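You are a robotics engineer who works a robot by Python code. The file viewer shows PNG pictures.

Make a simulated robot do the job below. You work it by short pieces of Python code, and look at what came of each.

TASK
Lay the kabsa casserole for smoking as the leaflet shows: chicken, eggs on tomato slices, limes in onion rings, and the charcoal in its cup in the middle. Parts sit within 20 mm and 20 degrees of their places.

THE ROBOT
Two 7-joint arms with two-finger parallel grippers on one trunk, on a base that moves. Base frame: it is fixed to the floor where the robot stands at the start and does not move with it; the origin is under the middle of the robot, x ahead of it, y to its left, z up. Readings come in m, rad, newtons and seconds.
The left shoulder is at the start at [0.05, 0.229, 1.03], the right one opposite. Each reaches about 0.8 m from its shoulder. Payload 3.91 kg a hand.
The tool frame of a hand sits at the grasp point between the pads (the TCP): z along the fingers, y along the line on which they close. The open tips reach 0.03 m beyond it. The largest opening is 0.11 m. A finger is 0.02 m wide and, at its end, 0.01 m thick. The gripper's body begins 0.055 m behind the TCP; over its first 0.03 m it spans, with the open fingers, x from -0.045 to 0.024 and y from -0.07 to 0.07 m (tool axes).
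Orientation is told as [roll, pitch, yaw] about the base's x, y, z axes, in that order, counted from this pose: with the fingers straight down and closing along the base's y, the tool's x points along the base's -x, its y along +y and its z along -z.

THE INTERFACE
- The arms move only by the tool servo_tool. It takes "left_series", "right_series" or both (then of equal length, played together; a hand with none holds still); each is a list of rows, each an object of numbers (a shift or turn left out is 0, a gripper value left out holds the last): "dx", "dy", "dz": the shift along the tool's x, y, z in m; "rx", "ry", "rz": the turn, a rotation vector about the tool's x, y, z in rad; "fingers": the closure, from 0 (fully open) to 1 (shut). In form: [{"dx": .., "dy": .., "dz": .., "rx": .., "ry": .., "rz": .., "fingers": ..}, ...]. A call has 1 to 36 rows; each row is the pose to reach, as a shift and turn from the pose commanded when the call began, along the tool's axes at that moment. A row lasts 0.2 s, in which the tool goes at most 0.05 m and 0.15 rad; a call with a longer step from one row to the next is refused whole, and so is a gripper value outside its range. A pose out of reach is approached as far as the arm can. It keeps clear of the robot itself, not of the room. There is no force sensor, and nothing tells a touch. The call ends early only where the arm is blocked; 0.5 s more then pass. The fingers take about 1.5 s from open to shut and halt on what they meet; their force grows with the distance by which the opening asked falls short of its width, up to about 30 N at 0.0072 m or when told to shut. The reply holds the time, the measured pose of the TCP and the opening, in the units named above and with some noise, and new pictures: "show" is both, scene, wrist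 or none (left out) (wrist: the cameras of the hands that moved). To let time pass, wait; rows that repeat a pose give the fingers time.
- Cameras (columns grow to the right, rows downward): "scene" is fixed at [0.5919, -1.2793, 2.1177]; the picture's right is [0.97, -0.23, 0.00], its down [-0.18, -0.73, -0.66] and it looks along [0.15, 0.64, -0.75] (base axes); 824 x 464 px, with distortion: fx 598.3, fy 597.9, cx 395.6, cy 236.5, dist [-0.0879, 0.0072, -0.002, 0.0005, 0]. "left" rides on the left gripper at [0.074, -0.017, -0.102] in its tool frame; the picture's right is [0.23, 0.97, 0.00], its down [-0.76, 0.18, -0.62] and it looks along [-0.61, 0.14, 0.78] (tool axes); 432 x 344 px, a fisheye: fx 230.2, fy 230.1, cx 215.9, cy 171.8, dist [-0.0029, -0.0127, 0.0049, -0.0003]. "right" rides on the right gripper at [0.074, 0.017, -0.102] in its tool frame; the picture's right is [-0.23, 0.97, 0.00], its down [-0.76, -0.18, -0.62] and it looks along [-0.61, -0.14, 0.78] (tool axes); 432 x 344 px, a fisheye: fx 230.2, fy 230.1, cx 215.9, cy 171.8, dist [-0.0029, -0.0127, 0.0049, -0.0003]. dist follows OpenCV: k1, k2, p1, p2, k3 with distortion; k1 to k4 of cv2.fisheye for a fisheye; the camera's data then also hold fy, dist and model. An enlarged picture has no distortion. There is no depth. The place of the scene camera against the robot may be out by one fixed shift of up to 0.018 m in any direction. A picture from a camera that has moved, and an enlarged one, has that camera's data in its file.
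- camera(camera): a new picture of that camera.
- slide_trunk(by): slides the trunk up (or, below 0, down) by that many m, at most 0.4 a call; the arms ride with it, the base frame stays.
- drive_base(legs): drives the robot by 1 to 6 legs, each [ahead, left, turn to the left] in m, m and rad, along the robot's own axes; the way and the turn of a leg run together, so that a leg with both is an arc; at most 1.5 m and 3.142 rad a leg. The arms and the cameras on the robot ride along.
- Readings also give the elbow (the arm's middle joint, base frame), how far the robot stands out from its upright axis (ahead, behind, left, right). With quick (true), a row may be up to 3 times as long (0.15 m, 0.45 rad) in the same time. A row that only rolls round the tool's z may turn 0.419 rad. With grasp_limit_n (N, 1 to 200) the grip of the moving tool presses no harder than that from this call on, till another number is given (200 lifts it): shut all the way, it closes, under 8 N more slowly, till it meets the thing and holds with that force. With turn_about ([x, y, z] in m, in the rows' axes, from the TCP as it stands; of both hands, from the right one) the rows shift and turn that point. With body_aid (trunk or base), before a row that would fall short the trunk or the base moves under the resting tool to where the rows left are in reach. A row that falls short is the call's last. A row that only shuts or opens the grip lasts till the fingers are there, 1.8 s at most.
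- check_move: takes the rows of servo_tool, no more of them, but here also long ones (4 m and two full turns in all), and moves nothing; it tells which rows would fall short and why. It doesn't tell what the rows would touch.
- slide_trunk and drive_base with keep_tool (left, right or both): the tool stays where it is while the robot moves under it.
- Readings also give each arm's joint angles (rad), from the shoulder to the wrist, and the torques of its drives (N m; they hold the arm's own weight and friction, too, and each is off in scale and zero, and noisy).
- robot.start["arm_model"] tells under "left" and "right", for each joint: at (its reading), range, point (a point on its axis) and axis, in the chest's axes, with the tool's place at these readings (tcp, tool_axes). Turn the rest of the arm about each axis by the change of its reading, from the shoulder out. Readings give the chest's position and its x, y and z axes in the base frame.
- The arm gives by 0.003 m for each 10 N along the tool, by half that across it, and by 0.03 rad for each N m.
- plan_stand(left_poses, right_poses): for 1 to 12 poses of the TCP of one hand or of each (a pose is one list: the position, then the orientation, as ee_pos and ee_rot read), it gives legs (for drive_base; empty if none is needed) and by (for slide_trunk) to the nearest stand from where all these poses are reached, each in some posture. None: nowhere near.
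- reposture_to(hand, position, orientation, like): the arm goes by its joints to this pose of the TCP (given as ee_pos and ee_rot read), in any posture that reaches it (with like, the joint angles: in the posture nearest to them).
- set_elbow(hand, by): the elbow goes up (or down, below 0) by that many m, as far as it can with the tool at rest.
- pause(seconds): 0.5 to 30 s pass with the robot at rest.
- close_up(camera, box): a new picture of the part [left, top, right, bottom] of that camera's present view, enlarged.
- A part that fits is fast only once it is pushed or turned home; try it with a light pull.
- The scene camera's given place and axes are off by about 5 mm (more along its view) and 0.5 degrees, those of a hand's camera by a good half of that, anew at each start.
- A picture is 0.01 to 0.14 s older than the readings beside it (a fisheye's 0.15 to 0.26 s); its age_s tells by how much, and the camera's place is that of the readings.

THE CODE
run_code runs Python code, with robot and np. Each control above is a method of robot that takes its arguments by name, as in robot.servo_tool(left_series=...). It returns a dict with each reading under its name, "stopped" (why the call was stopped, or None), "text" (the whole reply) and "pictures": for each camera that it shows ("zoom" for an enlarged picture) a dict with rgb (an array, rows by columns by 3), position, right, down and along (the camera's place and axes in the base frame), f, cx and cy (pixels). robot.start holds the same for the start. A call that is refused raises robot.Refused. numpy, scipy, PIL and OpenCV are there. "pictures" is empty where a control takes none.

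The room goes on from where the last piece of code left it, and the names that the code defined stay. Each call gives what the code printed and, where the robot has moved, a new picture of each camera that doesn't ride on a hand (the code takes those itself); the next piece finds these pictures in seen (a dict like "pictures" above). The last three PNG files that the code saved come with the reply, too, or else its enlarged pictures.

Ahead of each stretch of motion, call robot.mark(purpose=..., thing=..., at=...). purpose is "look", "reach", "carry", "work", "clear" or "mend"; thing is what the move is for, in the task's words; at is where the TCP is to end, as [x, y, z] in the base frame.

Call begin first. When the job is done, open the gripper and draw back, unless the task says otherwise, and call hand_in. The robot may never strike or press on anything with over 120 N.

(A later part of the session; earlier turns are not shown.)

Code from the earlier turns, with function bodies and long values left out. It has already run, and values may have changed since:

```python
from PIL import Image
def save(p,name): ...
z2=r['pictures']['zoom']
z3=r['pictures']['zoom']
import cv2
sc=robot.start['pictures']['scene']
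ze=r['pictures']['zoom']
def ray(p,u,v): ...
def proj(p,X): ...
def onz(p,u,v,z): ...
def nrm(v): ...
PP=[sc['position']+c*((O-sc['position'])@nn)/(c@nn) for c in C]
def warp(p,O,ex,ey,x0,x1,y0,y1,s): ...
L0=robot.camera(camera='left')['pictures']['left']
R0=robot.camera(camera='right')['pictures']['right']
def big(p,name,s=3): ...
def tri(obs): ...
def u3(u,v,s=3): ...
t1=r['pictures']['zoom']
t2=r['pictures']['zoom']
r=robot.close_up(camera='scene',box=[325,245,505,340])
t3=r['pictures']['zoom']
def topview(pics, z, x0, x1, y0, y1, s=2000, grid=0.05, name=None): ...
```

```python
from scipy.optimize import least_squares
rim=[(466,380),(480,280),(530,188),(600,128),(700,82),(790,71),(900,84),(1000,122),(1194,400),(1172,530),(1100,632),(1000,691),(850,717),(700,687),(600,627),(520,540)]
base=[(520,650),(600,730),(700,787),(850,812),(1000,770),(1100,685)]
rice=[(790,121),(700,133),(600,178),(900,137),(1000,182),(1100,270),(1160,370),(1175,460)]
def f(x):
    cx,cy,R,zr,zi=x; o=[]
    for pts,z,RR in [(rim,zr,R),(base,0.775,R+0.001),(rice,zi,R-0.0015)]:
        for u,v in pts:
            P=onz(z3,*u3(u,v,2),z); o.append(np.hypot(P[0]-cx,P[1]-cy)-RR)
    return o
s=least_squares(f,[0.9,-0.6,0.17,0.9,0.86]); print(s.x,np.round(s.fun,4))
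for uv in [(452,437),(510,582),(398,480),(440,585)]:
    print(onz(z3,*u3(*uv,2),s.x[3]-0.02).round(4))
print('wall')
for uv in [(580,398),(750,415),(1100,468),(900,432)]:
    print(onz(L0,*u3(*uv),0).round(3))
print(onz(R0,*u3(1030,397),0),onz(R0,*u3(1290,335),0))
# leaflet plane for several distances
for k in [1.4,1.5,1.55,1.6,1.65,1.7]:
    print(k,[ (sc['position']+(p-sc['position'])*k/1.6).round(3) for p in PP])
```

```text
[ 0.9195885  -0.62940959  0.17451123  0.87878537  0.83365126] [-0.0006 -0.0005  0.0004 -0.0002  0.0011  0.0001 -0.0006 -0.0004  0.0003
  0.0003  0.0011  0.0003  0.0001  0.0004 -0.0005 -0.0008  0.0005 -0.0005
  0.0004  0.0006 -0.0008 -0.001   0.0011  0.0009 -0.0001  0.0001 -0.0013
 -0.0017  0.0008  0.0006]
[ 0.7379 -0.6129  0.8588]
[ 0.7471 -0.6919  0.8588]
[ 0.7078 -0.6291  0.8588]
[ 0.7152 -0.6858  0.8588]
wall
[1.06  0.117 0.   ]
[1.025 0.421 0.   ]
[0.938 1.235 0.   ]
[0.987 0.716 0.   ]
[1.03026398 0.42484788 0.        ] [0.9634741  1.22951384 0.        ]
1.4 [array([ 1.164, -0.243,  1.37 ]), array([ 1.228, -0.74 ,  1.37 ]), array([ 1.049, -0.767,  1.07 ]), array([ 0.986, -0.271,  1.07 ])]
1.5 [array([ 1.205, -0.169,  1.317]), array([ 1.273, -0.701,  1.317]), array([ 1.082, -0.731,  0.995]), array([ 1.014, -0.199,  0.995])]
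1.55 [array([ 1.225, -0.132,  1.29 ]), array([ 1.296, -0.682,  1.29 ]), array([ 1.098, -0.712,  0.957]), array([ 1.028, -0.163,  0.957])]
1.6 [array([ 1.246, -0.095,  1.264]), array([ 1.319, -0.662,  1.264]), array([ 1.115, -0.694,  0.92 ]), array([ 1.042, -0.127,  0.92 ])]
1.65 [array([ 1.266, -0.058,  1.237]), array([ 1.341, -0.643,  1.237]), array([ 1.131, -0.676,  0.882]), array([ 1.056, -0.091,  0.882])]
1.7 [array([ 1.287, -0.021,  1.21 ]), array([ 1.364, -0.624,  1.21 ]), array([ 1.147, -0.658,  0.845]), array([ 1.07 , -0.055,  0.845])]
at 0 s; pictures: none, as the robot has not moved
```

```python
r=robot.close_up(camera='scene',box=[0,230,400,464]); q1=r['pictures']['zoom']; save(q1,'q1.png')
r=robot.close_up(camera='scene',box=[100,60,320,270]); q2=r['pictures']['zoom']; save(q2,'q2.png')
r=robot.close_up(camera='scene',box=[290,0,520,220]); q3=r['pictures']['zoom']; save(q3,'q3.png')
print(proj(q2,[robot.start['left_ee_pos'],robot.start['right_ee_pos']]))
print(proj(q1,[[0,0,0],[0.2,0,0],[0,-0.15,0],[0.2,-0.15,0]]))
```

```text
[[537.59057468 192.82150888]
 [402.73795743 369.17953805]]
[[379.95246739 276.40338273]
 [476.73924661 256.4586867 ]
 [379.4244407  342.40863426]
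 [480.32189966 320.72466788]]
at 0 s; pictures: q1.png, q2.png, q3.png
```

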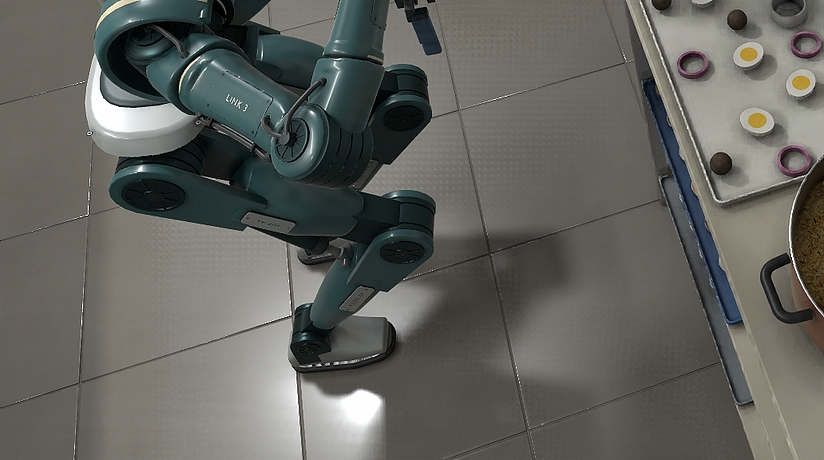

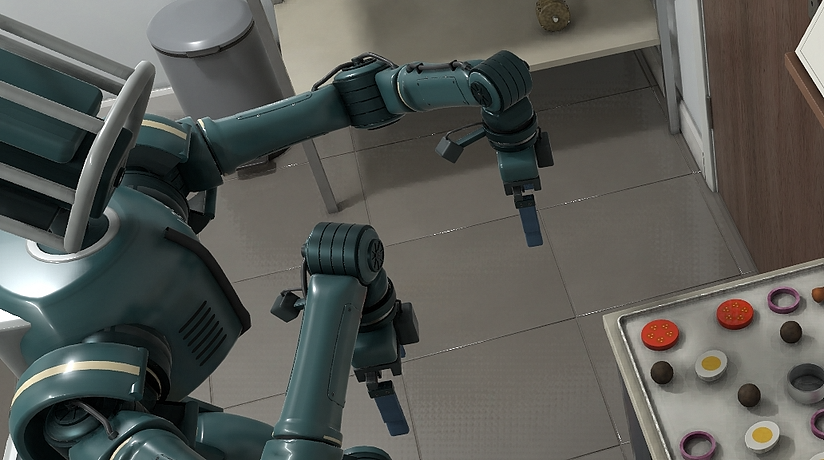

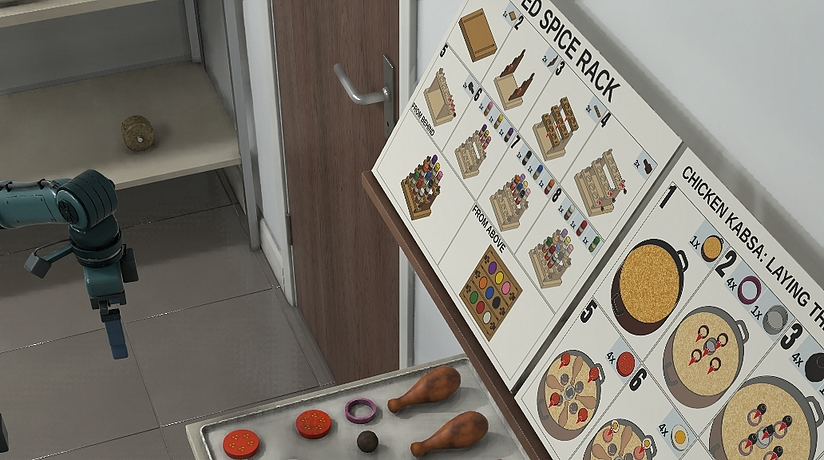

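```python
from scipy.spatial.transform import Rotation as Rot
def ony(p,u,v,y):
    d=ray(p,u,v); return p['position']+d*(y-p['position'][1])/d[1]
for y in [-0.10,-0.15,-0.2]:
    print(y,'knee',ony(q1,435,215,y).round(3),ony(q1,433,240,y).round(3),'hub',ony(q1,404,251,y).round(3),'hiphub',ony(q1,152,192,y).round(3))
print('left knee',ony(q1,430,85,0.1).round(3),ony(q1,402,117,0.05).round(3))
print('foot',onz(q1,397,340,0.01).round(3),onz(q1,300,372,0.0).round(3),onz(q1,300,262,0.0).round(3))
print('hubs',tri([(q1,404,251),({**q1,'position':q1['position']-np.array([0,0.27,0])},402,117)]))
AM=robot.start['arm_model']
def fk(q,hand='right',allp=False):
    m=AM[hand]; R=np.eye(3); t=np.zeros(3); pts=[]; axs=[]
    for i in range(7):
        ax=nrm(m['axis'][i]); p=np.array(m['point'][i])
        pts.append(R@p+t); axs.append(R@ax)
        Ri=Rot.from_rotvec(ax*(q[i]-m['at'][i])).as_matrix()
        t=R@(p-Ri@p)+t; R=R@Ri
    P=R@np.array(m['tcp'])+t; A=R@np.array(m['tool_axes']).T
    return (P,A,np.array(pts),np.array(axs)) if allp else (P,A)
P,A,pts,axs=fk([0,0,0,0.035,0,0,0],allp=True); print(P,A,pts.round(3),axs.round(2),sep='\n')
P,A,pts,axs=fk([0,0,0,2.5,0,0,0],allp=True); print(np.linalg.norm(pts[5]-pts[1]))
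print('table front', onz(z3,*u3(440,915,2),0.775).round(3), onz(z3,*u3(300,460,2),0.775).round(3), onz(z2,148,104,0.775).round(3))
print('lower shelves', [onz(q1,735,403,z).round(3) for z in (0.1,0.2,0.3)], [onz(q1,725,322,z).round(3) for z in (0.4,0.5)])
```

```text
-0.1 knee [ 0.192 -0.1    0.338] [ 0.169 -0.1    0.256] hub [ 0.111 -0.1    0.238] hiphub [-0.204 -0.1    0.566]
-0.15 knee [ 0.209 -0.15   0.413] [ 0.187 -0.15   0.335] hub [ 0.131 -0.15   0.318] hiphub [-0.17  -0.15   0.632]
-0.2 knee [ 0.226 -0.2    0.489] [ 0.205 -0.2    0.414] hub [ 0.151 -0.2    0.398] hiphub [-0.136 -0.2    0.698]
left knee [0.219 0.1   0.468] [0.164 0.05  0.452]
foot [ 0.037 -0.158  0.01 ] [-0.152 -0.177  0.   ] [-0.165  0.074  0.   ]
hubs (array([ 0.1849985 , -0.28412372,  0.53192767]), [np.float64(0.0007868984678325948), np.float64(0.0007868984678326491)])
[ 0.0672099  -0.22903644 -0.80044158]
[[-9.99383739e-01  7.24790254e-05  3.51019650e-02]
 [ 7.60893232e-05  9.99999992e-01  1.01515876e-04]
 [-3.51019573e-02  1.04124200e-04 -9.99383736e-01]]
[[ 0.05  -0.165  0.   ]
 [ 0.05  -0.229  0.   ]
 [ 0.05  -0.229 -0.093]
 [ 0.07  -0.229 -0.31 ]
 [ 0.053 -0.229 -0.407]
 [ 0.061 -0.229 -0.611]
 [ 0.062 -0.229 -0.666]]
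[[ 0.   -1.    0.  ]
 [-1.    0.    0.  ]
 [-0.    0.   -1.  ]
 [ 0.   -1.   -0.  ]
 [ 0.04  0.   -1.  ]
 [-0.   -1.   -0.  ]
 [ 0.04  0.   -1.  ]]
0.23041693359534704
table front [ 0.687 -0.804  0.775] [ 0.669 -0.563  0.775] [0.591 0.065 0.775]
lower shelves [array([ 0.668, -0.478,  0.1  ]), array([ 0.665, -0.517,  0.2  ]), array([ 0.661, -0.557,  0.3  ])] [array([ 0.668, -0.46 ,  0.4  ]), array([ 0.663, -0.507,  0.5  ])]
at 0 s; pictures: none, as the robot has not moved
```

```python
TH=0.124
AH=np.array([np.cos(TH),np.sin(TH),0]); BH=np.array([-np.sin(TH),np.cos(TH),0])
PC=np.array([0.9196,-0.6294,0])
def W_(a,b,z): return PC+a*AH+b*BH+np.array([0,0,z])
def T_(P): d=np.array(P)-PC; return np.array([d@AH,d@BH,P[2]])
robot.mark(purpose='reach',thing='onion ring',at=[0.861,-0.222,0.81])
r=robot.slide_trunk(by=0.08); print(r['text'])
L1=robot.camera(camera='left')['pictures']['left']; R1=robot.camera(camera='right')['pictures']['right']
big(L1,'L1.png'); big(R1,'R1.png')
```

```text
clock: 1.5
left_ee_pos: [0.5341, 0.1188, 1.0521]
left_ee_rot: [-0.001, 0.0, 0.002]
left_width: 0.1101
left_joint angles: [1.569, 0.351, -1.11, 1.276, 1.426, -2.011, 0.892]
left_joint torques: [15.58, -0.45, 4.71, 0.16, 0.12, 0.15, -0.18]
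left_elbow: [0.348, 0.3202, 1.1167]
right_ee_pos: [0.3559, -0.2149, 1.1012]
right_ee_rot: [-0.002, -0.001, 0.001]
right_width: 0.1099
right_joint angles: [1.773, 0.911, -1.164, 2.026, -1.18, 2.009, -1.913]
right_joint torques: [11.25, -2.01, 4.79, -1.25, 0.14, 0.23, -0.04]
right_elbow: [0.2466, -0.4606, 1.1558]
trunk travel left (down, up): [-0.33, 0.173]
robot x, y, heading: [0.0014, -0.0012, -0.002]
stands out: [0.582, 0.295, 0.392, 0.531]
chest position: [-0.0003, -0.0005, 1.1096]
chest axes: [[1.0, 0.0, -0.0002], [0.0, 1.0, 0.0], [0.0002, 0.0, 1.0]]
at 2 s; pictures: scene, L1.png, R1.png
```

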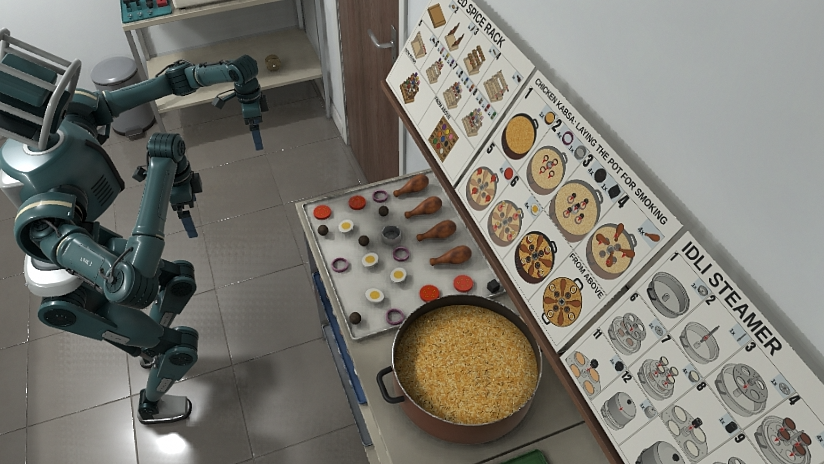

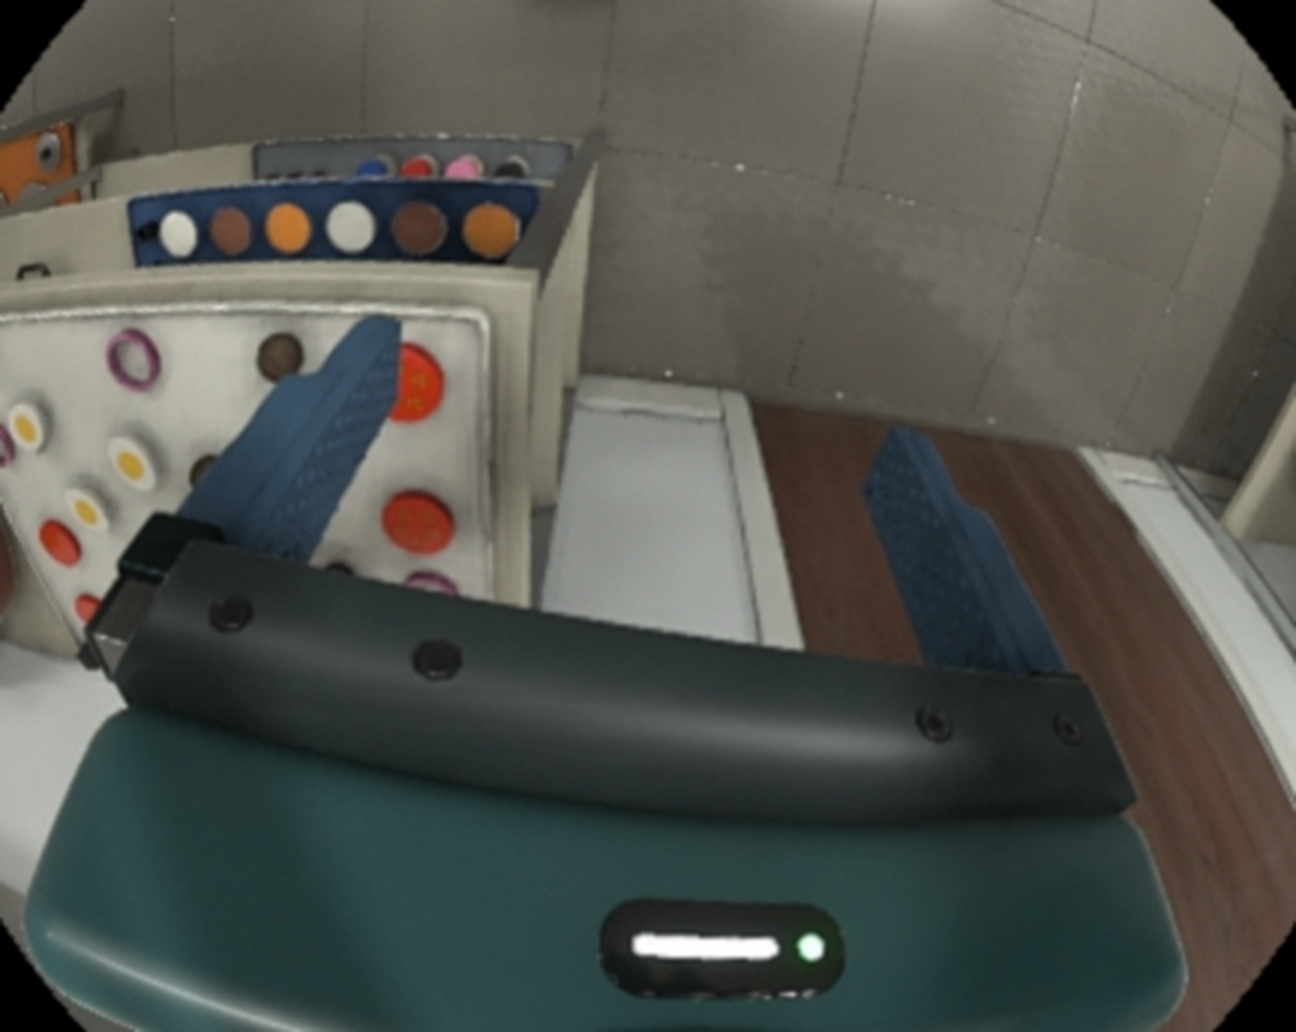

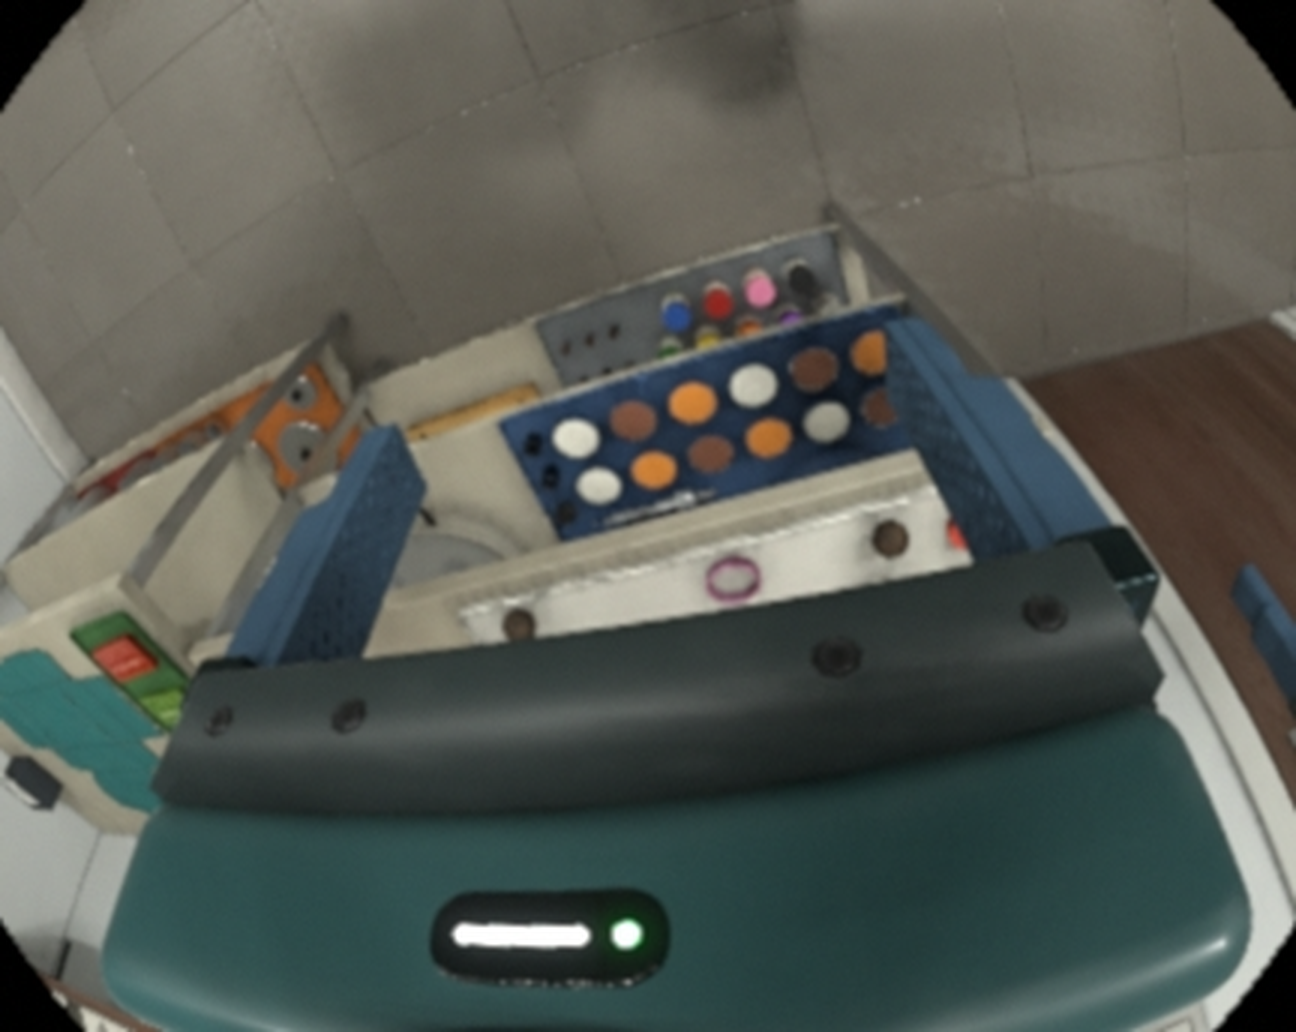

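```python
c=R1['rgb'][300:344,0:70]; Image.fromarray(c).resize((70*14,44*14),Image.BICUBIC).save('c.png')
n1=nrm(np.cross(ray(ze,*u3(257,95,2)),ray(ze,*u3(752,915,2))))
n2=nrm(np.cross(ray(ze,*u3(474,405,2)),ray(ze,*u3(781,889,2))))
def onplane(p,u,v,n,P0):
    d=ray(p,u,v); return p['position']+d*((P0-p['position'])@n)/(d@n)
for uv in [(60,981),(100,1003),(150,1026)]:
    print('front lower',T_(onplane(R1,*u3(*uv),n1,sc['position'])).round(3))
for uv in [(70,1003),(120,1025)]:
    print('leaf bottom',T_(onplane(R1,*u3(*uv),n2,sc['position'])).round(3))
print('table/wall',[T_(onz(L1,*u3(*uv),0.775)).round(3) for uv in [(5,645),(80,668)]])
for n,o in [('R3',[(L1,*u3(133,359)),(R1,*u3(733,579)),(L0,*u3(69,419))]),('L1',[(L1,*u3(280,357)),(R1,*u3(889,539)),(L0,*u3(220,424))])]:
    X,res=tri(o); print(n,X.round(4),np.round(res,4),proj(z2,X))
r=robot.close_up(camera='scene',box=[0,230,400,464]); q1b=r['pictures']['zoom']; save(q1b,'q1.png')
```

```text
front lower [ 0.024 -0.764  1.191]
front lower [ 0.023 -0.596  1.195]
front lower [ 0.023 -0.436  1.196]
leaf bottom [ 0.039 -0.732  1.221]
leaf bottom [ 0.041 -0.549  1.216]
table/wall [array([ 0.248, -0.031,  0.775]), array([0.251, 0.132, 0.775])]
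R3 [ 0.6902 -0.2211  0.7851] [0.0002 0.0004 0.0004] [[261.18273879 253.19683938]]
L1 [ 0.6682 -0.0879  0.7935] [0.0005 0.0003 0.0002] [[224.09031551 169.62214766]]
at 2 s; pictures: c.png, q1.png
```

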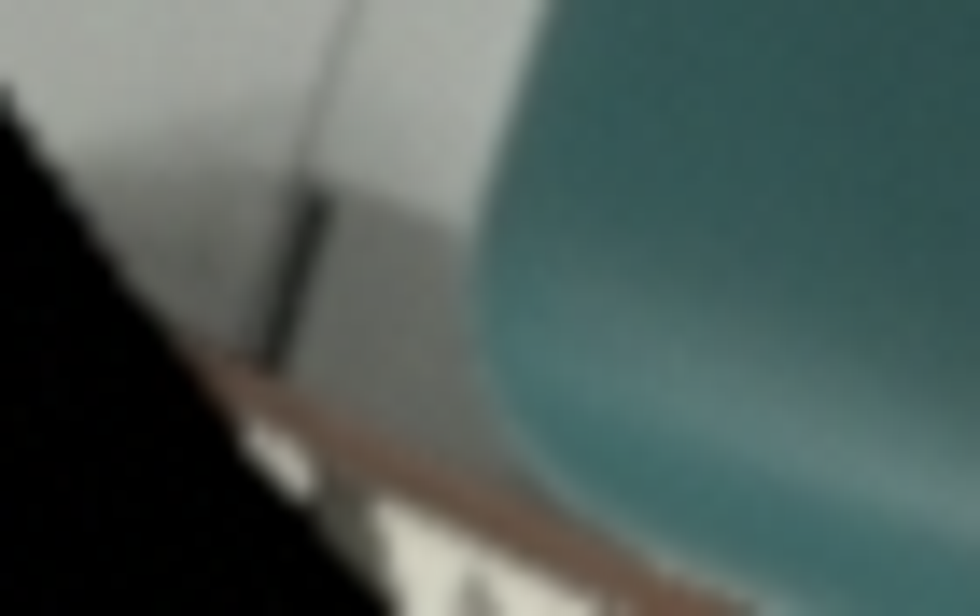

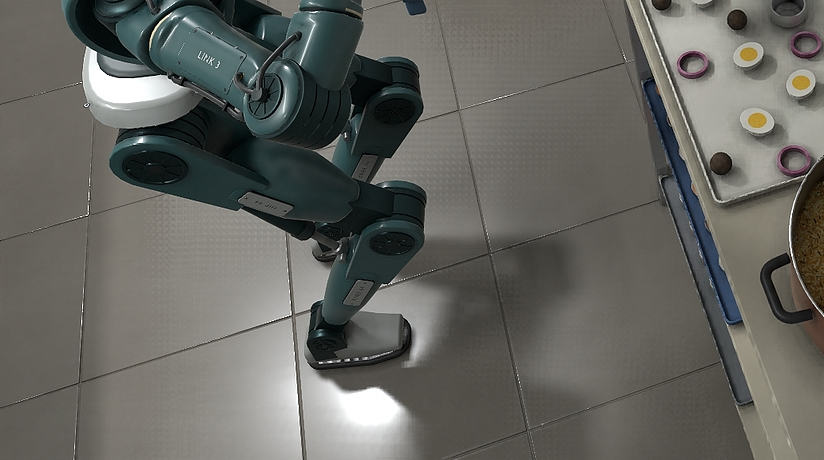

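```python
tgt=W_(-0.535,0.483,0); th=TH+np.radians(20)+0.002
d=Rot.from_euler('z',0.002).apply(tgt-np.array([0.0014,-0.0012,0]))[:2]
V=np.array([[np.sin(th),-(1-np.cos(th))],[1-np.cos(th),np.sin(th)]])/th
leg=np.linalg.solve(V,d); print(tgt,leg,th)
r=robot.drive_base(legs=[[float(leg[0]),float(leg[1]),float(th)]]); print(r['text']); last=r
L2=robot.camera(camera='left')['pictures']['left']; R2=robot.camera(camera='right')['pictures']['right']
big(L2,'L2.png'); big(R2,'R2.png')
print(T_([*r['robot x, y, heading'][:2],0]))
```

```text
[ 0.32896918 -0.21627867  0.        ] [ 0.27087404 -0.28828562] 0.4750658503988659
clock: 4.8
left_ee_pos: [0.7539, 0.1397, 1.0538]
left_ee_rot: [0.001, 0.0, 0.472]
left_width: 0.1101
left_joint angles: [1.571, 0.351, -1.108, 1.274, 1.426, -2.011, 0.892]
left_joint torques: [15.39, -0.02, 4.69, -0.05, -0.01, 0.23, -0.15]
left_elbow: [0.4943, 0.2332, 1.1164]
right_ee_pos: [0.7485, -0.2392, 1.1027]
right_ee_rot: [-0.001, 0.002, 0.472]
right_width: 0.1099
right_joint angles: [1.775, 0.911, -1.164, 2.025, -1.178, 2.011, -1.913]
right_joint torques: [10.89, -1.42, 4.53, -0.95, 0.06, 0.13, -0.06]
right_elbow: [0.7599, -0.5065, 1.1576]
trunk travel left (down, up): [-0.329, 0.174]
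robot x, y, heading: [0.329, -0.2082, 0.476]
stands out: [0.582, 0.295, 0.392, 0.531]
chest position: [0.3328, -0.2098, 1.1086]
chest axes: [[0.8901, 0.4558, -0.0002], [-0.4558, 0.8901, 0.0002], [0.0003, 0.0, 1.0]]
[-0.53397022  0.49101283  0.        ]
at 5 s; pictures: scene, L2.png, R2.png
```

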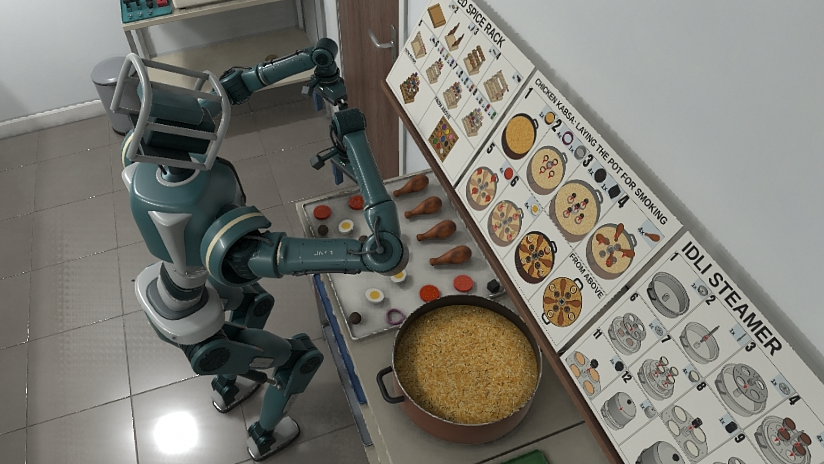

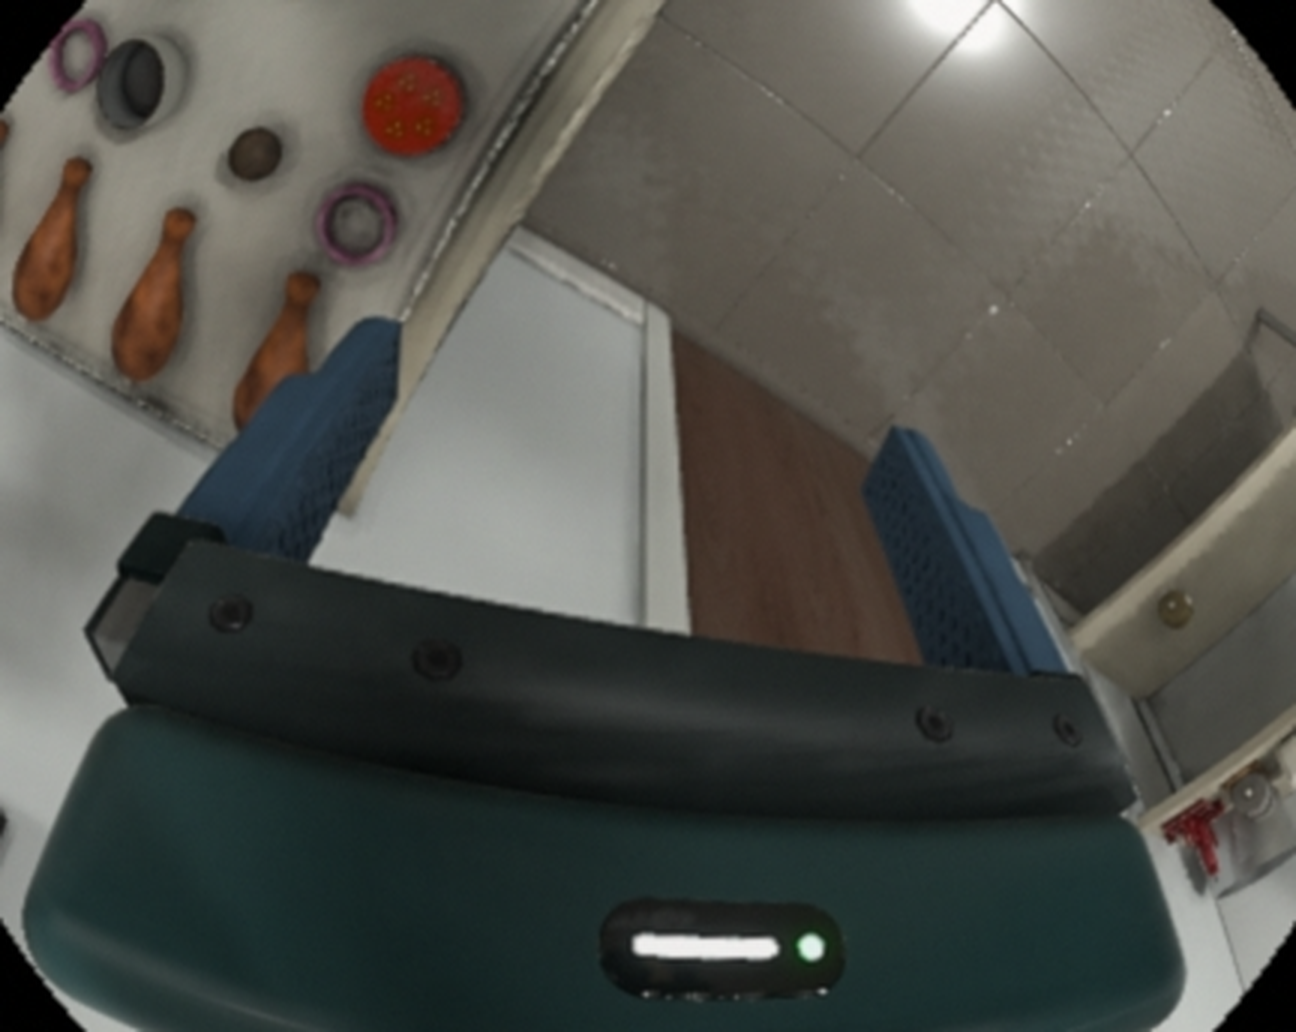

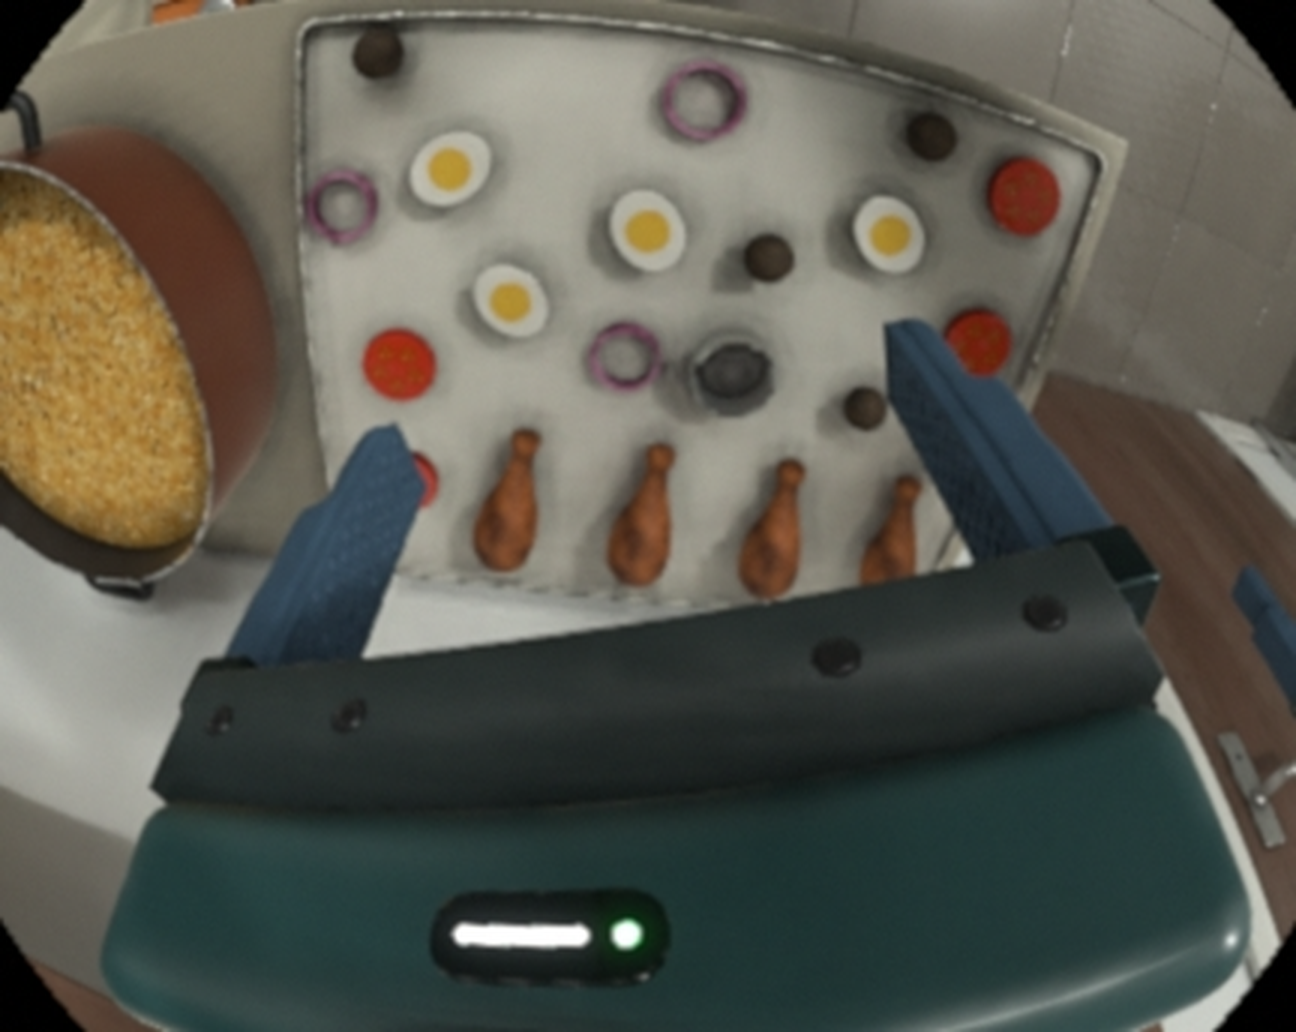

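```python
guess={'R1':(0.853,0.018,.785),'R2':(0.861,-0.225,.785),'R3':(0.683,-0.223,.785),'R4':(0.793,-0.428,.785),
'L1':(0.657,-0.085,.794),'L2':(0.848,-0.05,.794),'L3':(0.767,-0.153,.794),'L4':(0.69,-0.41,.794),
'T1':(0.666,-0.005,.785),'T2':(0.778,0.011,.785),'T3':(1.003,-0.364,.785),'T4':(0.903,-0.374,.785),
'E1':(0.725,-0.09,.8),'E2':(0.768,-0.232,.8),'E3':(0.833,-0.304,.8),'E4':(0.755,-0.355,.8)}
from scipy import ndimage as ndi
def score(rgb,kind):
    a=rgb.astype(float)+1; r,g,b=a[...,0],a[...,1],a[...,2]
    if kind=='R': return ((r+b)/2-g)/((r+g+b)/3+10)
    if kind=='T': return (r-g)/(r+g)
    if kind=='E': return (r-b)/(r+b)
    if kind=='L': return -(r+g+b)/3
def blob(p,kind,uv,rad,up=4,thr=None):
    u,v=uv; h=int(rad*1.7)+3; H,Wd=p['rgb'].shape[:2]
    u0,v0=max(int(u)-h,0),max(int(v)-h,0); u1,v1=min(int(u)+h+1,Wd),min(int(v)+h+1,H)
    if u1-u0<5 or v1-v0<5: return None
    c=cv2.resize(p['rgb'][v0:v1,u0:u1],None,fx=up,fy=up,interpolation=cv2.INTER_CUBIC)
    s=score(c,kind)
    if thr is None:
        if kind=='L': thr=np.percentile(s,92)*0.62+np.percentile(s,40)*0.38
        elif kind=='E': thr=0.28
        elif kind=='T': thr=0.28
        else: thr=0.15
    m=ndi.binary_fill_holes(ndi.binary_closing(s>thr,iterations=2))
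    lab,n=ndi.label(m)
    if n==0: return None
    ar=ndi.sum(m,lab,range(1,n+1)); k=np.argmax(ar)+1
    cs,_=cv2.findContours((lab==k).astype(np.uint8),cv2.RETR_EXTERNAL,cv2.CHAIN_APPROX_NONE)
    hull=cv2.convexHull(cs[0]); mm=np.zeros(m.shape,np.uint8); cv2.fillPoly(mm,[hull],1)
    cs,_=cv2.findContours(mm,cv2.RETR_EXTERNAL,cv2.CHAIN_APPROX_NONE); ct=cs[0][:,0].astype(float)
    cy,cx=ndi.center_of_mass(mm)
    vis=c.copy(); cv2.polylines(vis,[hull],True,(0,255,0),1)
    return dict(uv=np.array([(cx+.5)/up-.5+u0,(cy+.5)/up-.5+v0]),ct=(ct+.5)/up-.5+[u0,v0],vis=cv2.resize(vis,(100,100),interpolation=cv2.INTER_AREA))
RAD={'R':0.024,'T':0.027,'E':0.014,'L':0.016}
use={'t1':(t1,['R1','R2','L1','L2','L3','T1','T2','E1','E2']),'t3':(t3,['R3','R4','L4','T3','E3','E4']),
'L0':(L0,['R3','E2','E3','T3']),'L1':(L1,['R3','L1','T2','T4','E2','E3','E4']),'L2':(L2,['R1','R2','L2','T2']),
'R1':(R1,['R3','L1','L4']),'R2':(R2,['R2','R3','R4','L1','L2','L3','L4','T1','T4','E1','E2','E3','E4'])}
OBS=[]; tiles=[]
for pn,(p,ns) in use.items():
    for n in ns:
        X=np.array(guess[n])+(0 if pn[0]=='t' else np.array([0.007,0,0]))
        uv=proj(p,X)[0]; rad=RAD[n[0]]*p['f']/np.linalg.norm(X-p['position'])
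        b=blob(p,n[0],uv,rad,up=4 if pn[0]!='t' else 1)
        if b is None: print('none',pn,n); continue
        cv2.putText(b['vis'],pn+n,(2,10),0,0.4,(0,0,255),1); tiles.append(b['vis']); OBS.append((pn,n,b['uv'],b['ct']))
while len(tiles)%10: tiles.append(np.zeros((100,100,3),np.uint8))
Image.fromarray(np.vstack([np.hstack(tiles[i:i+10]) for i in range(0,len(tiles),10)])).save('tiles.png')
```

```text
at 5 s; pictures: tiles.png
```

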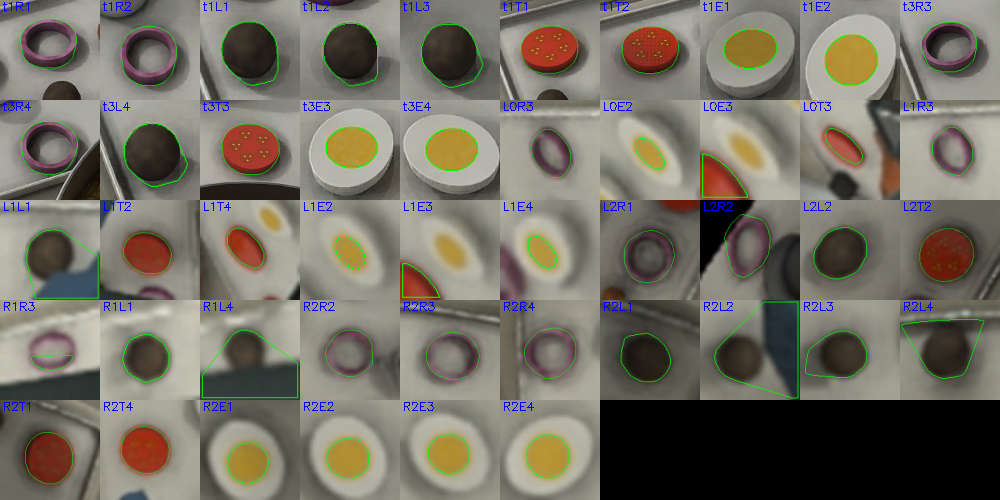

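```python
def blob(p,kind,uv,rad,up=4,thr=None):
    u,v=uv; h=int(rad*1.7)+3; H,Wd=p['rgb'].shape[:2]
    u0,v0=max(int(u)-h,0),max(int(v)-h,0); u1,v1=min(int(u)+h+1,Wd),min(int(v)+h+1,H)
    if u1-u0<5 or v1-v0<5: return None
    c=cv2.resize(p['rgb'][v0:v1,u0:u1],None,fx=up,fy=up,interpolation=cv2.INTER_CUBIC)
    s=score(c,kind); yy,xx=np.mgrid[:s.shape[0],:s.shape[1]]
    dd=np.hypot((xx+.5)/up-.5+u0-u,(yy+.5)/up-.5+v0-v)/rad
    if thr is None:
        if kind=='L': thr=np.median(s[dd<0.6])*0.65+np.median(s[(dd>1.2)&(dd<1.6)])*0.35
        elif kind=='E': thr=0.28
        elif kind=='T': thr=0.28
        else: thr=0.13
    m=ndi.binary_fill_holes(ndi.binary_closing(s>thr,iterations=2))
    if kind=='L':
        k_=max(3,int(rad*up*1.0))|1; m=cv2.morphologyEx(m.astype(np.uint8),cv2.MORPH_OPEN,cv2.getStructuringElement(cv2.MORPH_ELLIPSE,(k_,k_)))>0
    lab,n=ndi.label(m)
    if n==0: return None
    ar=ndi.sum(m&(dd<1.1),lab,range(1,n+1)); k=np.argmax(ar)+1
    cs,_=cv2.findContours((lab==k).astype(np.uint8),cv2.RETR_EXTERNAL,cv2.CHAIN_APPROX_NONE)
    hull=cv2.convexHull(cs[0]); mm=np.zeros(m.shape,np.uint8); cv2.fillPoly(mm,[hull],1)
    cs,_=cv2.findContours(mm,cv2.RETR_EXTERNAL,cv2.CHAIN_APPROX_NONE); ct=cs[0][:,0].astype(float)
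    cy,cx=ndi.center_of_mass(mm)
    vis=c.copy(); cv2.polylines(vis,[hull],True,(0,255,0),1)
    return dict(uv=np.array([(cx+.5)/up-.5+u0,(cy+.5)/up-.5+v0]),ct=(ct+.5)/up-.5+[u0,v0],vis=cv2.resize(vis,(100,100),interpolation=cv2.INTER_AREA))
use['L1']=(L1,['R3','T2','T4','E2','E3','E4']); use['R1']=(R1,['L1'])
OBS=[]; tiles=[]
def addobs(pn,p,ns,pos=None):
    for n in ns:
        X=np.array(guess[n])+(0 if pn[0]=='t' else np.array([0.007,0,0])) if pos is None else pos[n]
        uv=proj(p,X)[0]; rad=RAD[n[0]]*p['f']/np.linalg.norm(X-p['position'])
        b=blob(p,n[0],uv,rad,up=4 if pn[0]!='t' else 1)
        if b is None: print('none',pn,n); continue
        cv2.putText(b['vis'],pn+n,(2,10),0,0.4,(0,0,255),1); tiles.append(b['vis']); OBS.append((pn,n,b['uv'],b['ct']))
for pn,(p,ns) in use.items(): addobs(pn,p,ns)
def showtiles():
    t=list(tiles)
    while len(t)%10: t.append(np.zeros((100,100,3),np.uint8))
    Image.fromarray(np.vstack([np.hstack(t[i:i+10]) for i in range(0,len(t),10)])).save('tiles.png')
showtiles()
PICS={k:v[0] for k,v in use.items()}
def adj(p,e):
    # e: shift (3) and turn (3) in the camera's own axes
    M=np.stack([p['right'],p['down'],p['along']],1); M=Rot.from_matrix(M).as_matrix()
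    M2=M@Rot.from_rotvec(e[3:]).as_matrix()
    return {**p,'position':p['position']+M@e[:3],'right':M2[:,0],'down':M2[:,1],'along':M2[:,2]}
def camkey(pn): return {'t':0,'L':1,'R':2}[pn[0]]
def bundle(extra=None,verbose=True):
    names=list(guess); hp=[k for k in PICS if k[0]!='t']
    def unpack(x):
        E=x[:18].reshape(3,6); Z=dict(zip('RLTE',x[18:22])); XY=x[22:22+2*len(names)].reshape(-1,2); N=x[22+2*len(names):].reshape(-1,6)
        return E,Z,{n:np.array([*XY[i],Z[n[0]]]) for i,n in enumerate(names)},dict(zip(hp,N))
    def f(x):
        E,Z,X,N=unpack(x); o=[]
        cams={pn:adj(p,E[camkey(pn)]+(N[pn] if pn in N else 0)) for pn,p in PICS.items()}
        for pn,n,uv,ct in OBS:
            sg=0.8 if pn[0]=='t' else 0.35
            o+=list((proj(cams[pn],X[n])[0]-uv)/sg)
        o+=list(E[0]/np.array([.012]*3+[.008]*3))+list(E[1]/np.array([.002]*3+[.004]*3))+list(E[2]/np.array([.002]*3+[.004]*3))
        for k in N: o+=list(N[k]/np.array([.0005]*3+[.0012]*3))
        if extra: o+=extra(E,cams)
        return np.array(o)
    x0=np.concatenate([np.zeros(18),[.785,.794,.785,.8],np.array([guess[n][:2] for n in names]).ravel(),np.zeros(6*len(hp))])
    s=least_squares(f,x0,loss='soft_l1',x_scale=0.001)
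    E,Z,X,N=unpack(s.x); cov=np.linalg.inv(s.jac.T@s.jac)
    if verbose:
        print('E',E.round(4)); print('Z',{k:round(v,4) for k,v in Z.items()},np.sqrt(np.diag(cov))[18:22].round(4))
        print('big res',[(o[0],o[1],s.fun[2*i:2*i+2].round(1)) for i,o in enumerate(OBS) if np.abs(s.fun[2*i:2*i+2]).max()>2.2])
    return E,Z,X,N
E,Z,POS,N=bundle()
for n in POS: print(n,POS[n].round(4),T_(POS[n]).round(3))
```

```text
E [[-0.0001  0.0021 -0.0018  0.0008  0.0063  0.0147]
 [ 0.0001 -0.0004  0.0002 -0.0029  0.0032 -0.0017]
 [ 0.0003 -0.0002 -0.0006  0.0012  0.0021 -0.0009]]
Z {'R': np.float64(0.7855), 'L': np.float64(0.7927), 'T': np.float64(0.7848), 'E': np.float64(0.7995)} [0.0022 0.0022 0.0023 0.0022]
big res [('R2', 'L4', array([-0.7,  2.9]))]
R1 [0.8663 0.0203 0.7855] [0.027 0.651 0.785]
R2 [ 0.87   -0.225   0.7855] [0.001 0.407 0.785]
R3 [ 0.6924 -0.2196  0.7855] [-0.175  0.435  0.785]
R4 [ 0.7994 -0.4283  0.7855] [-0.094  0.214  0.785]
L1 [ 0.6684 -0.0853  0.7927] [-0.182  0.571  0.793]
L2 [ 0.8609 -0.055   0.7927] [0.013 0.577 0.793]
L3 [ 0.7778 -0.1576  0.7927] [-0.082  0.486  0.793]
L4 [ 0.6977 -0.4133  0.7927] [-0.194  0.242  0.793]
T1 [ 0.6784 -0.0034  0.7848] [-0.162  0.651  0.785]
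T2 [0.7913 0.0102 0.7848] [-0.048  0.651  0.785]
T3 [ 1.0105 -0.3697  0.7848] [0.122 0.246 0.785]
T4 [ 0.9093 -0.3787  0.7848] [0.021 0.25  0.785]
E1 [ 0.7371 -0.089   0.7995] [-0.114  0.559  0.8  ]
E2 [ 0.7782 -0.2322  0.7995] [-0.091  0.412  0.8  ]
E3 [ 0.8422 -0.3051  0.7995] [-0.037  0.331  0.8  ]
E4 [ 0.7633 -0.3558  0.7995] [-0.121  0.291  0.8  ]
at 5 s; pictures: tiles.png
```

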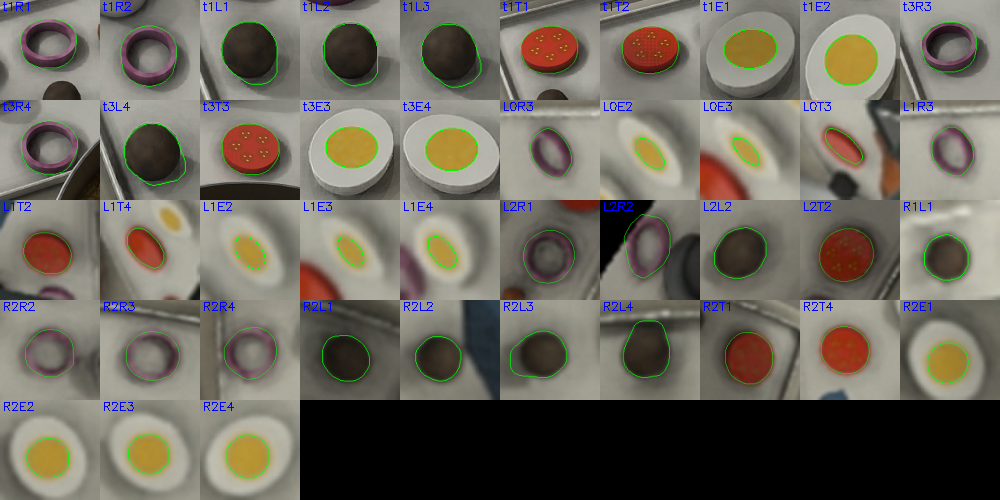

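```python
man={('t1','L1'):(228.5,259),('t1','L2'):(576,150),('t1','L3'):(463,320),('t3','L4'):(138.5,346)}
OBS=[(a,b,np.array(man.get((a,b),c)),d) for a,b,c,d in OBS if (a,b) not in [('R2','L4'),('R2','L3')]]
OBS+=[('R2','L4',np.array(u3(378,54)),None),('R2','L3',np.array(u3(769,258)),None)]
E,Z,POS,N=bundle()
R_DOWN=np.diag([-1.,1,-1])
def Rrpy(rpy): return Rot.from_euler('xyz',rpy).as_matrix()@R_DOWN
Rt=Rrpy(last['right_ee_rot']); Pt=np.array(last['right_ee_pos'])
print('cam in tool',Rt.T@(R2['position']-Pt))
im=cv2.resize(R2['rgb'],None,fx=6,fy=6,interpolation=cv2.INTER_CUBIC)
for sy in (-1,1):
    for sx in (-1,1):
        for y in (0.055,0.065):
            for z in (0.03,0.0):
                uv=proj(adj(R2,E[2]),Pt+Rt@np.array([sx*.01,sy*y,z]))[0]
                cv2.circle(im,tuple(((uv+.5)*6-.5).round().astype(int)),3,(255,255,0) if y<0.06 else (255,0,0),-1)
Image.fromarray(np.hstack([im[750:1400,450:1000],im[550:1200,1650:2200]])).save('tips.png')
S=lambda p: adj(p,E[0])
topview([S(z2),S(t3),S(t2),S(t1)],0.80,0.62,1.14,-0.47,0.1,s=2400,name='top.png');
```

```text
E [[ 0.0031  0.0044  0.0004  0.0021  0.0045  0.0142]
 [ 0.0003 -0.0003  0.0003 -0.0026  0.0036 -0.002 ]
 [ 0.0002 -0.0003 -0.001   0.      0.0029 -0.0001]]
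Z {'R': np.float64(0.7852), 'L': np.float64(0.7944), 'T': np.float64(0.7844), 'E': np.float64(0.7991)} [0.0022 0.0022 0.0024 0.0023]
big res []
cam in tool [ 0.07524384  0.01675853 -0.10266653]
at 5 s; pictures: tips.png, top.png
```

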